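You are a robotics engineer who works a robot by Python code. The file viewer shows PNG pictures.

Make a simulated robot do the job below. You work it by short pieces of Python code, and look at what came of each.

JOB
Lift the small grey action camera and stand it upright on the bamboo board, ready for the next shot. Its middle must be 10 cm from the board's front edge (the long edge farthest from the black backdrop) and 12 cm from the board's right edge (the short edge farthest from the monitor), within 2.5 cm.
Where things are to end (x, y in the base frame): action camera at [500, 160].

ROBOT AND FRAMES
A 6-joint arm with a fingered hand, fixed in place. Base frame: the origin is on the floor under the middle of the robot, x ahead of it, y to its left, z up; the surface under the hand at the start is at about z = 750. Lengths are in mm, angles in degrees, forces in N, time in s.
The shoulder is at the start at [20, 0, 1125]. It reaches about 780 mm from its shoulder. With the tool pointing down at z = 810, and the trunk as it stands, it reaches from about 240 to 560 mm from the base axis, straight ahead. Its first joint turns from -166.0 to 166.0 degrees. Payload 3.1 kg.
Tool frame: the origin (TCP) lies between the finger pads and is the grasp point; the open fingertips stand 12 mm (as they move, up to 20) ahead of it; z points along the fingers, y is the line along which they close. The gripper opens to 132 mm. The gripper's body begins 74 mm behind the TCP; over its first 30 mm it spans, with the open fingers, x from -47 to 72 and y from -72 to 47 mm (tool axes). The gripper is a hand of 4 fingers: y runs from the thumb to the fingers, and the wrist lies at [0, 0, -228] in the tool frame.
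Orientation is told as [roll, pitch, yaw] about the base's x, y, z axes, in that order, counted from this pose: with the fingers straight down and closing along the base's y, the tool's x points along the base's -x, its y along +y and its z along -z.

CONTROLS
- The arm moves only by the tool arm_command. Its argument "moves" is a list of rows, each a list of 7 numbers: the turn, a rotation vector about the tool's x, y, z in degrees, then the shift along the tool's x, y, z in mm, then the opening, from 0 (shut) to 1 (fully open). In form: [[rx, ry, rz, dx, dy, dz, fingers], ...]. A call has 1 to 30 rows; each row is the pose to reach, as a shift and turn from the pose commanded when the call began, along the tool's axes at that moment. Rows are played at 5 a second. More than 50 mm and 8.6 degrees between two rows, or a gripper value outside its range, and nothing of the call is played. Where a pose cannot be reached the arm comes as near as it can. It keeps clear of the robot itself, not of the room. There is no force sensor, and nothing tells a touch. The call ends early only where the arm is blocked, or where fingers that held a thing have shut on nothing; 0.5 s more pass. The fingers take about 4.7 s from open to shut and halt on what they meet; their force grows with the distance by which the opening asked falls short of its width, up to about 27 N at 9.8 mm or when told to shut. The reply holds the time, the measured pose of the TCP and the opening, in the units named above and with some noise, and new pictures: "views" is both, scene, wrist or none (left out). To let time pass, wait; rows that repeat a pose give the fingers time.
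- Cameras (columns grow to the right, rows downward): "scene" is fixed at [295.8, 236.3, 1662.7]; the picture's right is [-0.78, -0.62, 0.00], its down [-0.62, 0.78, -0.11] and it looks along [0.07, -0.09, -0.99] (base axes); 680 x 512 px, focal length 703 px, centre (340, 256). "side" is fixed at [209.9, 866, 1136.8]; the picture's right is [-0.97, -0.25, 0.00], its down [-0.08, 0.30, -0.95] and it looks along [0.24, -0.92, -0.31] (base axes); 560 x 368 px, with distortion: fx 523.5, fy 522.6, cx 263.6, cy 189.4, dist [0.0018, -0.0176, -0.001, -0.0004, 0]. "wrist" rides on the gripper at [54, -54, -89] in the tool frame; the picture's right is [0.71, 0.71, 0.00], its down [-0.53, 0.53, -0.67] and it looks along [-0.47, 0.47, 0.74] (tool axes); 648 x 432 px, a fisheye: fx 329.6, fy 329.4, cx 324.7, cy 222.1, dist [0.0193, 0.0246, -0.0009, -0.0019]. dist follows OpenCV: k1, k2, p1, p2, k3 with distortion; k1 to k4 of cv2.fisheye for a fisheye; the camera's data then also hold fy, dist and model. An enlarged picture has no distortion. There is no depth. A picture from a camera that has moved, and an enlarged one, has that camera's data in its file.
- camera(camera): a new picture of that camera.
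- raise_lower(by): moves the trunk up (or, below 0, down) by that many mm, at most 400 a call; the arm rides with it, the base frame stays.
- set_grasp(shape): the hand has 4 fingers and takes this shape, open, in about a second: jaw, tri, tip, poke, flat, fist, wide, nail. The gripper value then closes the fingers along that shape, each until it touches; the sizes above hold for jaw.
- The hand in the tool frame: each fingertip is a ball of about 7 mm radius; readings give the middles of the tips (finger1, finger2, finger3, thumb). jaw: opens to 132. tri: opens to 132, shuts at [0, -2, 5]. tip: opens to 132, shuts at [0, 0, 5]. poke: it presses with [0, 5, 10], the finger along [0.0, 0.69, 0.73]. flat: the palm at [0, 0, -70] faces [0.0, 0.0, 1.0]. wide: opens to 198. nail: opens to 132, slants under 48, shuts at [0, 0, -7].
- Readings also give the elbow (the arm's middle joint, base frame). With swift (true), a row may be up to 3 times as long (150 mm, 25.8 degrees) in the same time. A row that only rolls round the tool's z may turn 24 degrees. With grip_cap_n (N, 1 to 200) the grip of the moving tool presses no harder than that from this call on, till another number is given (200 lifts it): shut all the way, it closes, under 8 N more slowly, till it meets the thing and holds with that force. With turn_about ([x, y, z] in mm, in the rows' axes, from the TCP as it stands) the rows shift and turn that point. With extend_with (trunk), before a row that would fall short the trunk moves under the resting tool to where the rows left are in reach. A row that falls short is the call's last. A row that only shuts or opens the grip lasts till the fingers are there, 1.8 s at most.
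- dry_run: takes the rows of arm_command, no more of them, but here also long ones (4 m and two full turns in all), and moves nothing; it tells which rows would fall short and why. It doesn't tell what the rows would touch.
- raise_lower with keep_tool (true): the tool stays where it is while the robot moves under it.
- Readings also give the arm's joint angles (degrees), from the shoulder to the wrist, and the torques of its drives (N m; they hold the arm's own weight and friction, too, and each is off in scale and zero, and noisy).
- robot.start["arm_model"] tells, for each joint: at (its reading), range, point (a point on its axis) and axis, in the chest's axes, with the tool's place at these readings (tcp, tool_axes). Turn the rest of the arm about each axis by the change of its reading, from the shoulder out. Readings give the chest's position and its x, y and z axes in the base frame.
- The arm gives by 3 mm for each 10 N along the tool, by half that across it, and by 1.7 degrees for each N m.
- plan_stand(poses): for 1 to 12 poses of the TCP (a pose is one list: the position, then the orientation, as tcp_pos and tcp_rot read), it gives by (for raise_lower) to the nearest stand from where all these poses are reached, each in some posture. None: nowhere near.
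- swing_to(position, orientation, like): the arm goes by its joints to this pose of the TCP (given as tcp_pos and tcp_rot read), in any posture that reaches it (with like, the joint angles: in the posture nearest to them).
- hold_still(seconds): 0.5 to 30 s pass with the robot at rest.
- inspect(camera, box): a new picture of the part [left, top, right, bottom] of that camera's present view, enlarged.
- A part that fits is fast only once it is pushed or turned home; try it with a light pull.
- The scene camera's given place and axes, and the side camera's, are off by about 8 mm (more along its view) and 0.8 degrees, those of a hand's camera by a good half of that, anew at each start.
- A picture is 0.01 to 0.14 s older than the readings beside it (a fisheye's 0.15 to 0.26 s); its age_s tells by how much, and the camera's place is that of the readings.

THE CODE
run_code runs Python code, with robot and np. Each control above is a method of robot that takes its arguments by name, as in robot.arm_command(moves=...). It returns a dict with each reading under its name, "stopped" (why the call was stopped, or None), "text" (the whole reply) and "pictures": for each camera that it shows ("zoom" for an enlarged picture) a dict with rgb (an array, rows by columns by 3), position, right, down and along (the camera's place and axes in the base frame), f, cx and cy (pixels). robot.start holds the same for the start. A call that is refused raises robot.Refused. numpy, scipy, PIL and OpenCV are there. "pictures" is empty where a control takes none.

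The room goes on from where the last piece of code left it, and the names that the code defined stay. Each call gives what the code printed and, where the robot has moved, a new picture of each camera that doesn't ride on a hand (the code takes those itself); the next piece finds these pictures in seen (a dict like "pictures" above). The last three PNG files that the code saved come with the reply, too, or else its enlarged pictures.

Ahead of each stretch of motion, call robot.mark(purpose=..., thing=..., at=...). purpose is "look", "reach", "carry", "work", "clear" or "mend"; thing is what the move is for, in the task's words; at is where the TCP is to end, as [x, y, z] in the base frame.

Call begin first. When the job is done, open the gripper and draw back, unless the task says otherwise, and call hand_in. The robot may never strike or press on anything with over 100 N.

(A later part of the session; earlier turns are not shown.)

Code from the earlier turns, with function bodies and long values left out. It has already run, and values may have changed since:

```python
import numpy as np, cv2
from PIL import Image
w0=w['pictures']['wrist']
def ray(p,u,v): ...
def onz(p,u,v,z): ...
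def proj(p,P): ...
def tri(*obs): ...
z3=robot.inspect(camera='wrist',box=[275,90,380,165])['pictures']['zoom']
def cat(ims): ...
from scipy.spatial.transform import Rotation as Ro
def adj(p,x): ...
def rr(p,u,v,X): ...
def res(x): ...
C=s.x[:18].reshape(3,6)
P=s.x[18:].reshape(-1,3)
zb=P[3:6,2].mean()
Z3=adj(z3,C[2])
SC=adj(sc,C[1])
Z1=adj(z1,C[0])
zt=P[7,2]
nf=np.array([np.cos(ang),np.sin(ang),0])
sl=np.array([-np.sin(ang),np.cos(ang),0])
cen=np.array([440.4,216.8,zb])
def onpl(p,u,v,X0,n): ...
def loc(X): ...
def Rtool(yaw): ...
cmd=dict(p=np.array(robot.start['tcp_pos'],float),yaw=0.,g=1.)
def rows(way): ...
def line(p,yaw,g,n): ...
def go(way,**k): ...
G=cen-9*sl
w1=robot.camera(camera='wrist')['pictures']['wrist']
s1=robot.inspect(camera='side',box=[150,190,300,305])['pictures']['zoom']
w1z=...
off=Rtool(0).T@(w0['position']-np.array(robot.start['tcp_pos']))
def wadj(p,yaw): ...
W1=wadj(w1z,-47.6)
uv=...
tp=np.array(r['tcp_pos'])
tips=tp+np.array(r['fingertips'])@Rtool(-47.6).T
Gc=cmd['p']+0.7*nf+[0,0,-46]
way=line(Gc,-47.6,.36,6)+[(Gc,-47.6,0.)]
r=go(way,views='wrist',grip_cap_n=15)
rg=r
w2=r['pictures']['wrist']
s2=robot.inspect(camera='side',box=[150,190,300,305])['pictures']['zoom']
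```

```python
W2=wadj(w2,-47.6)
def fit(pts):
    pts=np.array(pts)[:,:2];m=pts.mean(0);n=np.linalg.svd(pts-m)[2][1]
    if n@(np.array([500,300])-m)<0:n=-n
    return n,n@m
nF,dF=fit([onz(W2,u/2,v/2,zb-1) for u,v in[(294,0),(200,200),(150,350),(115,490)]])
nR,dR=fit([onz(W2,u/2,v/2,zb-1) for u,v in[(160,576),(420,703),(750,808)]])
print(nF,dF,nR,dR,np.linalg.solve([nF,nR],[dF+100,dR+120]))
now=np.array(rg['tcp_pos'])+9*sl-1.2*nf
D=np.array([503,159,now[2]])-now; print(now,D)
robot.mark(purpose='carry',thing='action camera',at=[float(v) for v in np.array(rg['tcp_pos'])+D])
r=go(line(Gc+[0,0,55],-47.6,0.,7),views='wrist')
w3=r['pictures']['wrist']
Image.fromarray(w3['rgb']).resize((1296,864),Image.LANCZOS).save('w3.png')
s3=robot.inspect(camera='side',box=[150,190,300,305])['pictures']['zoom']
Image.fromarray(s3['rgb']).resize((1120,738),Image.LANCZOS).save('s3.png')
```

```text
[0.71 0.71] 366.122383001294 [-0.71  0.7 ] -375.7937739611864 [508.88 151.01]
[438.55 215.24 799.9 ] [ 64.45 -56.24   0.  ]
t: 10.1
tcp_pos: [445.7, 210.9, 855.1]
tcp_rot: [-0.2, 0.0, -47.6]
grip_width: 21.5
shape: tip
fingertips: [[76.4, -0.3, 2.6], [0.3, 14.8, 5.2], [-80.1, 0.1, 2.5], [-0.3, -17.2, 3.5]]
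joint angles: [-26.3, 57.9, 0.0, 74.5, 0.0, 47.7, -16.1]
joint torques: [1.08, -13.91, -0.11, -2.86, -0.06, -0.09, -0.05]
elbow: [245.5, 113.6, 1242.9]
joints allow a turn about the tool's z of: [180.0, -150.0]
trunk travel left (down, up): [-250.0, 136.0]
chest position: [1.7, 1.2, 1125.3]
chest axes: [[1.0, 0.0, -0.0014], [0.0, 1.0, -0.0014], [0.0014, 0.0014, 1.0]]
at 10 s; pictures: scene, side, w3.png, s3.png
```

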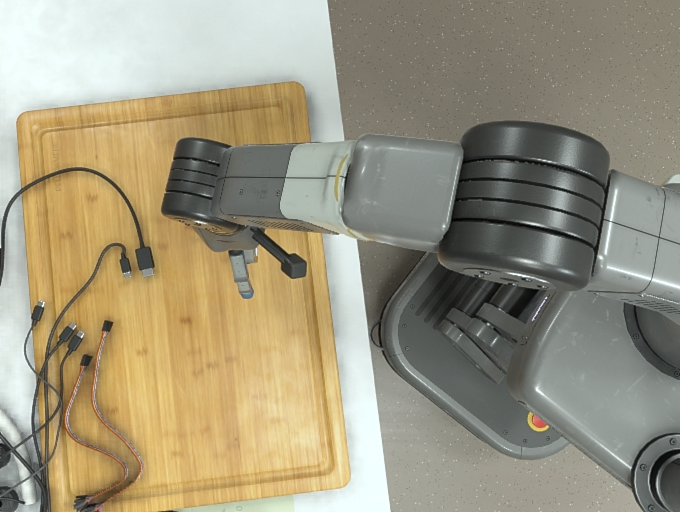

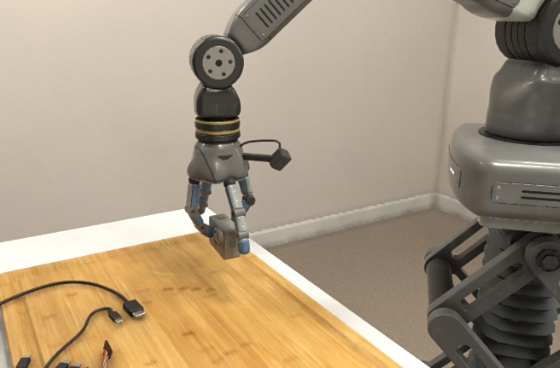

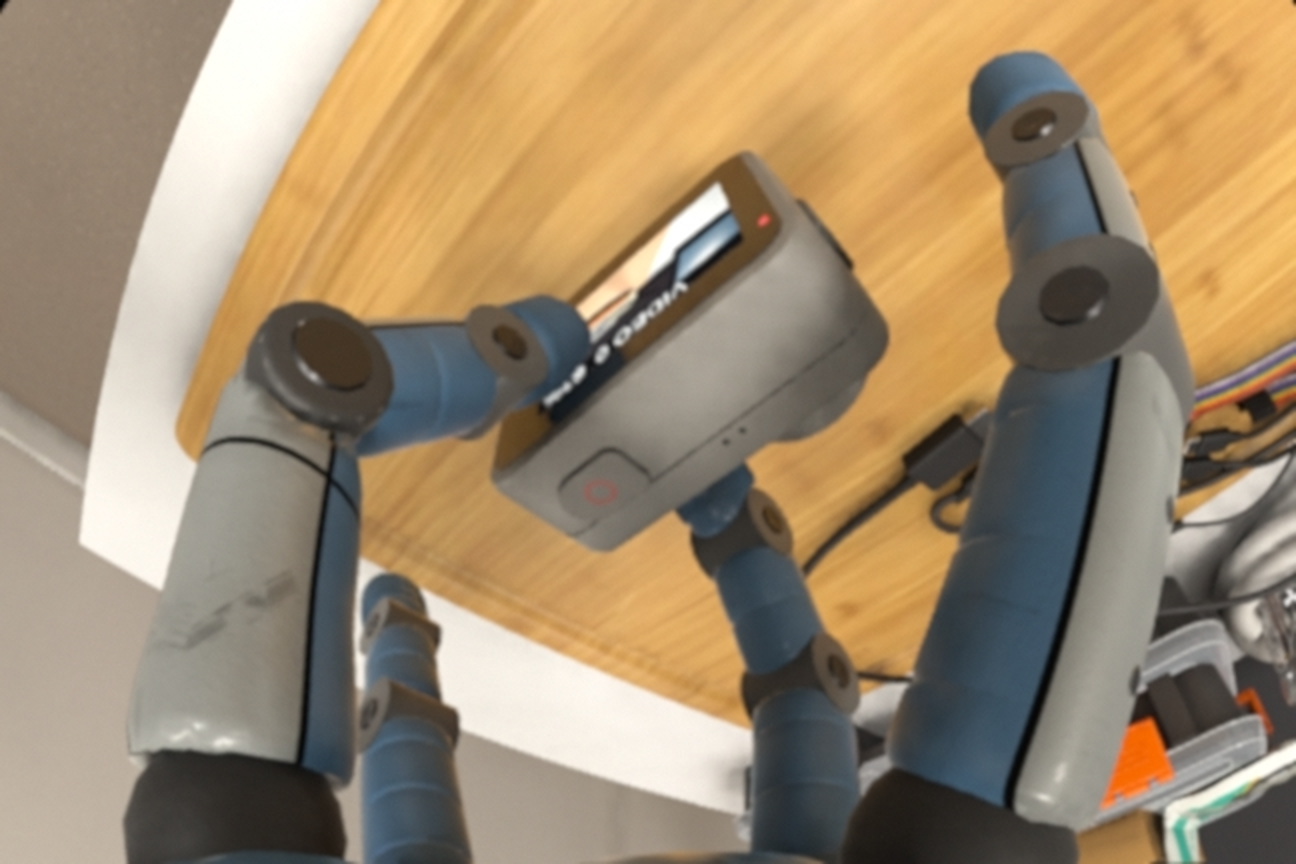

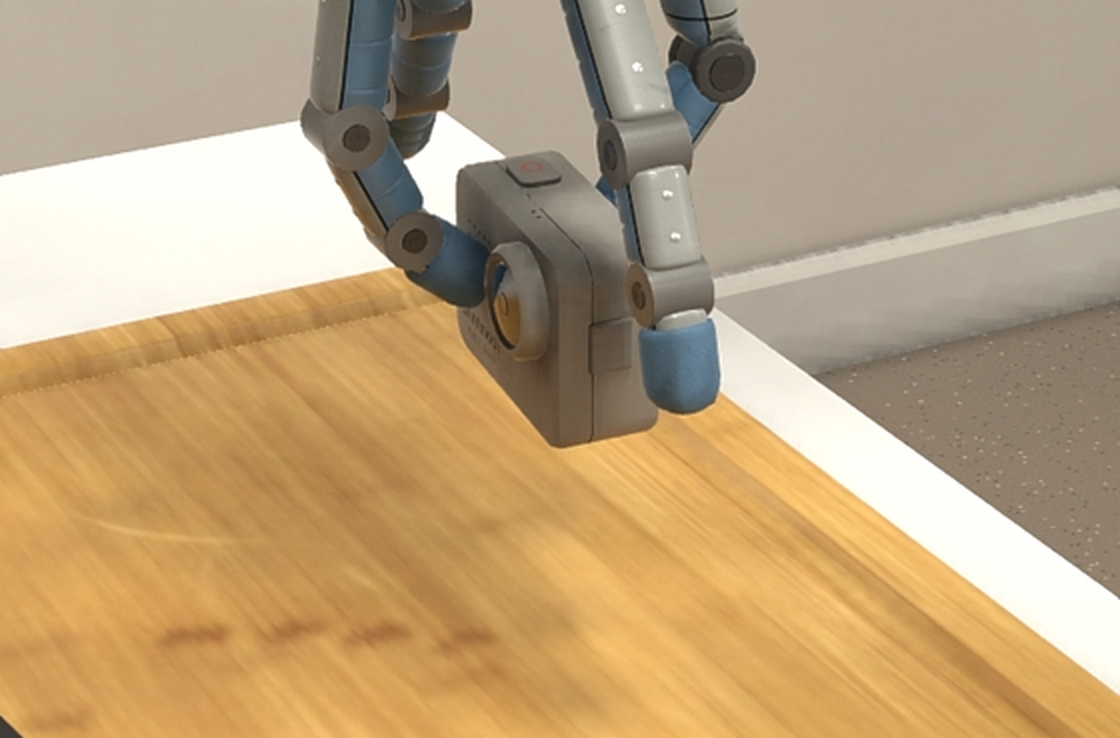

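```python
w4=robot.camera(camera='wrist')['pictures']['wrist']
Image.fromarray(np.hstack([w3['rgb'],w4['rgb']])).save('w4.png')
```

```text
at 10 s; pictures: w4.png
```

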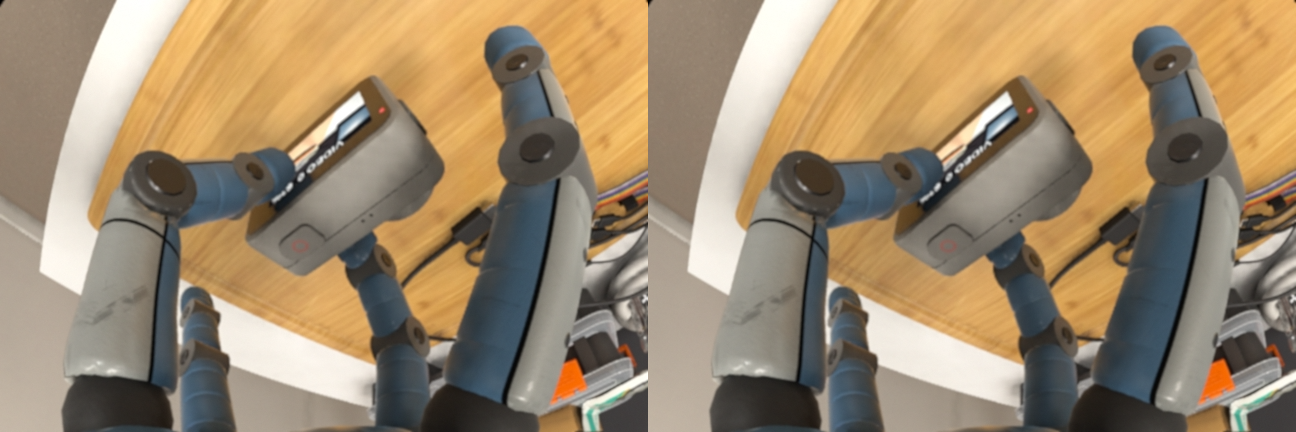

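```python
D=np.array([503,158.5,now[2]])-now
Tc=Gc+D
way=[];N=13
sm=lambda t:(lambda u:u*u*(3-2*u))(min(1,max(0,t)))
for i in range(1,N+1):
    p=Gc+D*sm(i/8); p[2]=Gc[2]+55*(1-sm((i-4)/9))
    way.append((p,-47.6,0.))
r=go(way,views='wrist')
w5=r['pictures']['wrist']
Image.fromarray(w5['rgb']).resize((1296,864),Image.LANCZOS).save('w5.png')
s5=robot.inspect(camera='side',box=[120,175,270,290])['pictures']['zoom']
Image.fromarray(s5['rgb']).resize((1120,738),Image.LANCZOS).save('s5.png')
```

```text
t: 13.3
tcp_pos: [509.9, 153.4, 801.7]
tcp_rot: [-0.2, 0.1, -47.6]
grip_width: 21.5
shape: tip
fingertips: [[76.4, -0.3, 2.6], [0.3, 14.8, 5.2], [-80.1, 0.1, 2.5], [-0.3, -17.2, 3.5]]
joint angles: [-17.3, 74.9, 0.0, 51.4, 0.0, 53.8, -25.1]
joint torques: [1.18, -15.33, -0.19, -3.08, -0.05, -0.14, -0.07]
elbow: [284.0, 81.2, 1165.6]
joints allow a turn about the tool's z of: [190.0, -140.0]
trunk travel left (down, up): [-250.0, 136.0]
chest position: [2.1, 1.7, 1123.3]
chest axes: [[1.0, 0.0, -0.0017], [0.0, 1.0, -0.0012], [0.0017, 0.0012, 1.0]]
at 13 s; pictures: scene, side, w5.png, s5.png
```

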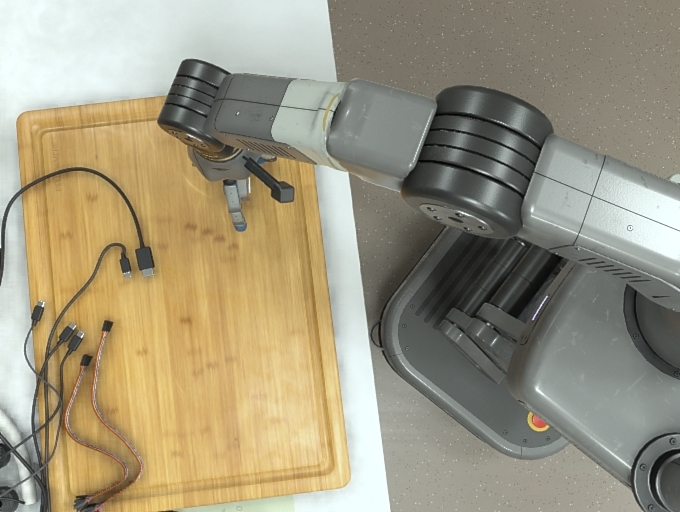

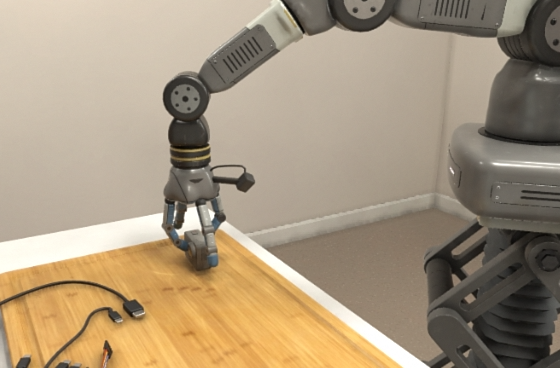

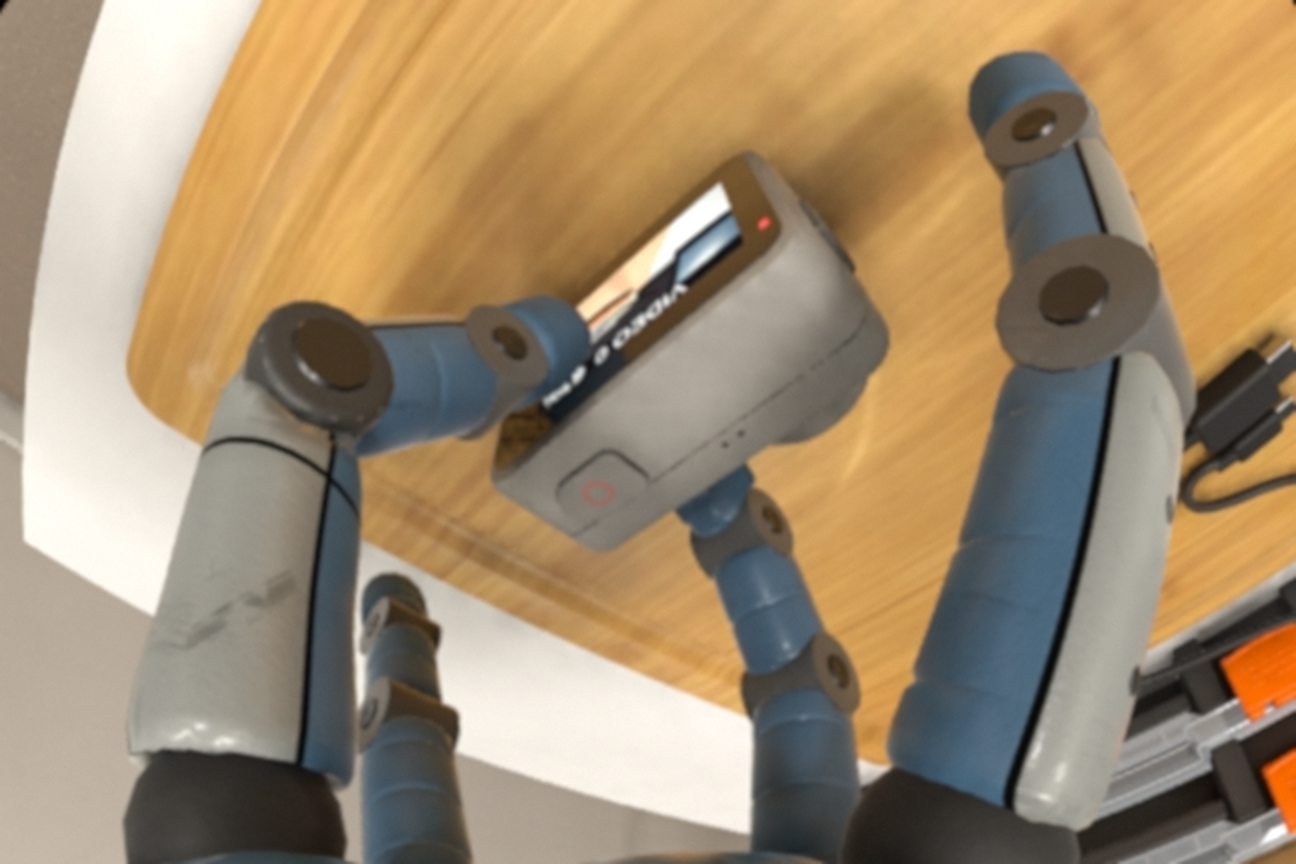

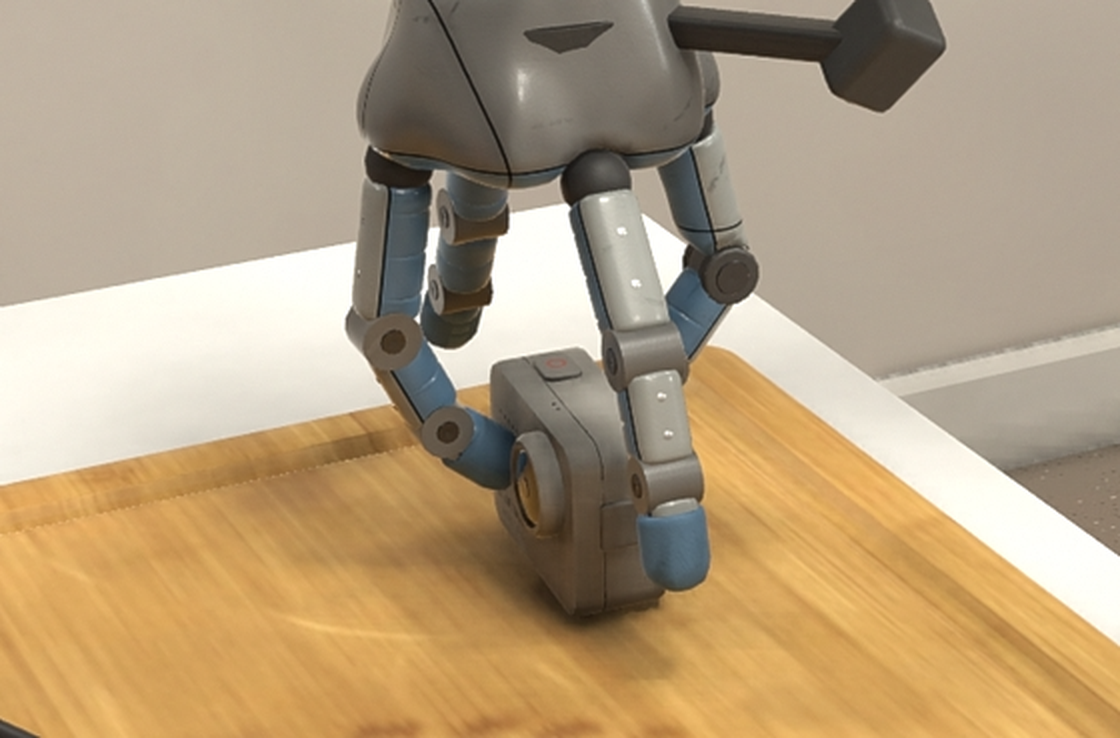

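```python
Td=Tc+[0,0,-1.0]
robot.mark(purpose='clear',thing='action camera',at=[float(v) for v in Td+[0,0,130]])
way=[(Td,-47.6,0.),(Td,-47.6,.45)]+[(Td+[0,0,130*sm(i/9)],-47.6,.45+.35*i/9) for i in range(1,10)]
r=go(way,views='none')
w6=robot.camera(camera='wrist')['pictures']['wrist']
Image.fromarray(w6['rgb']).resize((1296,864),Image.LANCZOS).save('w6.png')
s6=robot.inspect(camera='side',box=[150,215,250,285])['pictures']['zoom']
Image.fromarray(s6['rgb']).save('s6.png')
uv=proj(w6,[503,158,800])[0]
w6z=robot.inspect(camera='wrist',box=[int(uv[0]-70),max(0,int(uv[1]-70)),int(uv[0]+70),int(uv[1]+70)])['pictures']['zoom']
Image.fromarray(w6z['rgb']).save('w6z.png')
```

```text
t: 16.7
tcp_pos: [509.9, 153.7, 928.2]
tcp_rot: [-0.2, 0.1, -47.6]
grip_width: 102.5
shape: tip
fingertips: [[95.8, 0.2, -9.3], [-0.1, 59.9, 4.7], [-96.1, -0.1, -8.9], [-0.7, -60.4, 5.0]]
joint angles: [-17.4, 58.4, 0.0, 56.0, 0.0, 65.7, -24.9]
joint torques: [1.1, -14.62, -0.24, -3.33, -0.06, -0.12, -0.05]
elbow: [259.4, 73.9, 1238.4]
joints allow a turn about the tool's z of: [190.0, -140.0]
trunk travel left (down, up): [-250.0, 136.0]
chest position: [1.9, 1.6, 1123.3]
chest axes: [[1.0, 0.0, -0.0015], [0.0, 1.0, -0.0012], [0.0015, 0.0012, 1.0]]
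at 17 s; pictures: scene, side, w6.png, s6.png, w6z.png
```

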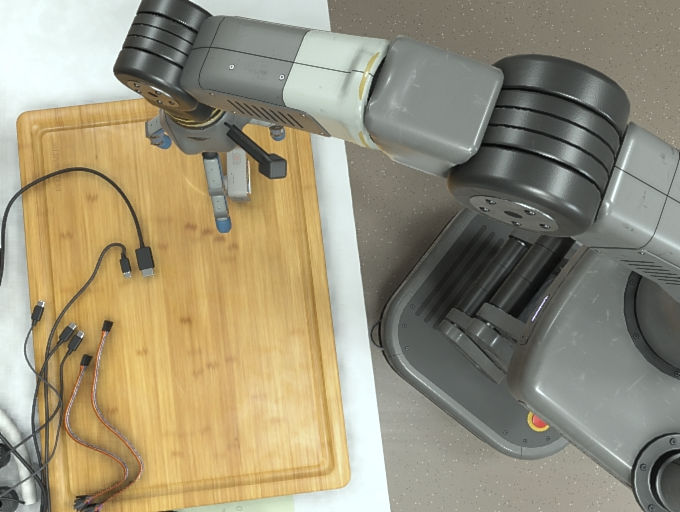

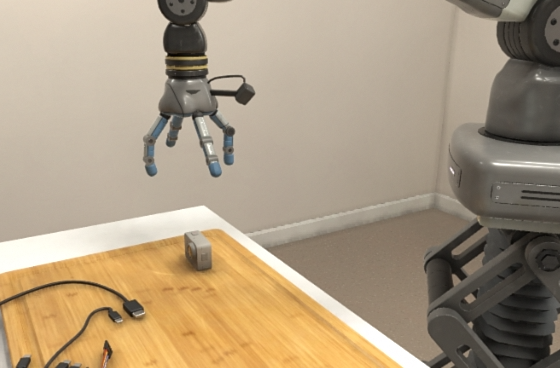

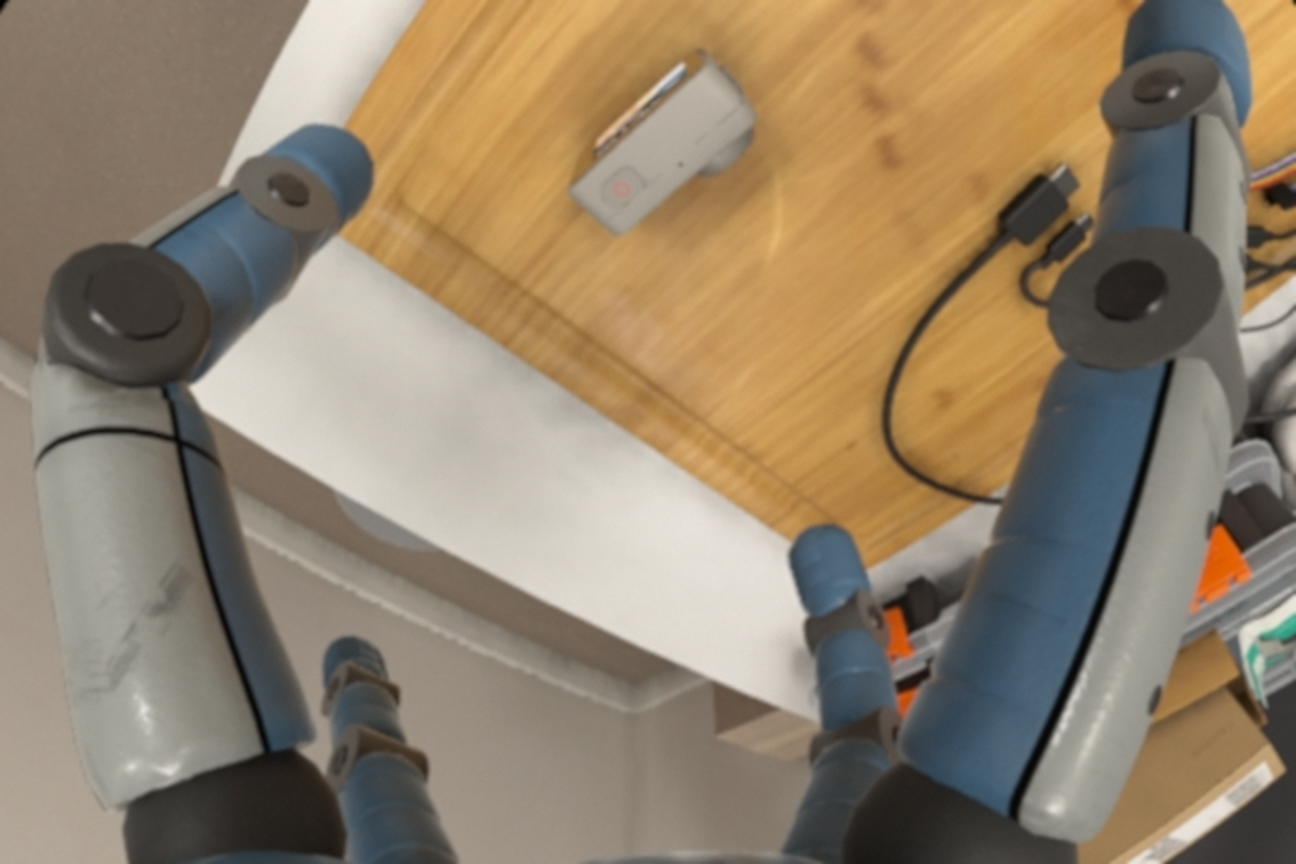

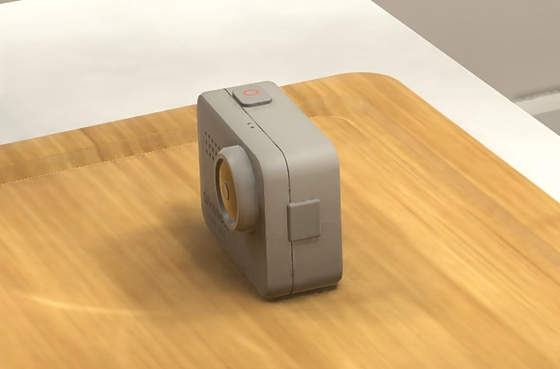

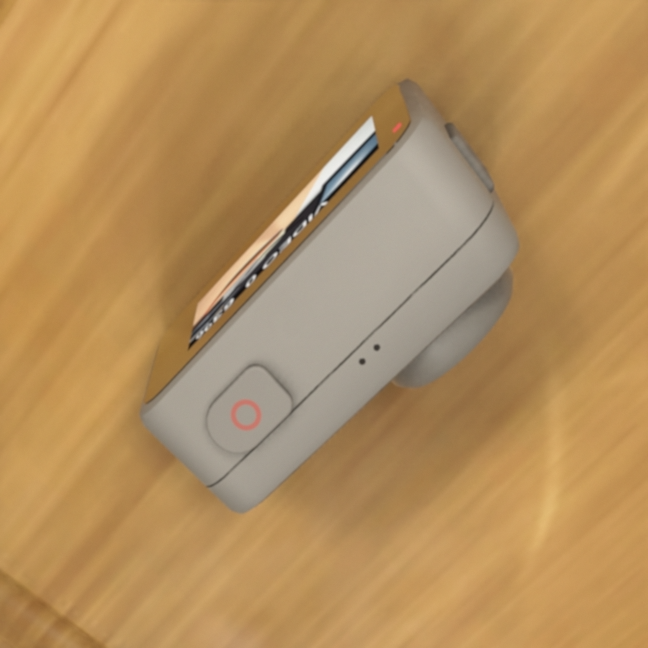

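```python
W6=wadj(w6,-47.6);W6z=wadj(w6z,-47.6)
B,e=tri((W6z,245,414),(adj(s6,C[0]),251,93)); mid=B+16*sl; print(B,e,mid)
nF,dF=fit([onz(W6,u/2,v/2,zb-1) for u,v in[(424,0),(345,125)]])
nR,dR=fit([onz(W6,u/2,v/2,zb-1) for u,v in[(342,237),(560,388),(788,538)]])
print('wrist: front',nF@mid[:2]-dF,'right',nR@mid[:2]-dR)
nF,dF=fit([onz(SC,u,v,zb) for u,v in[(306,100),(321.5,230),(350.5,470)]])
nR,dR=fit([onz(SC,u,v,zb) for u,v in[(30,111),(230,88.5),(290,81.5)]])
print('scene: front',nF@mid[:2]-dF,'right',nR@mid[:2]-dR)
```

```text
[511.59 145.03 811.55] [np.float64(2.9011822701548713), np.float64(2.901182270154727)] [500.8  156.84 811.55]
wrist: front 99.05161929567493 right 120.79691415774084
scene: front 90.37004955514112 right 122.36828361737642
at 17 s; pictures: none, as the robot has not moved
```

Request:
hand_in()

```text
Handed in.
```

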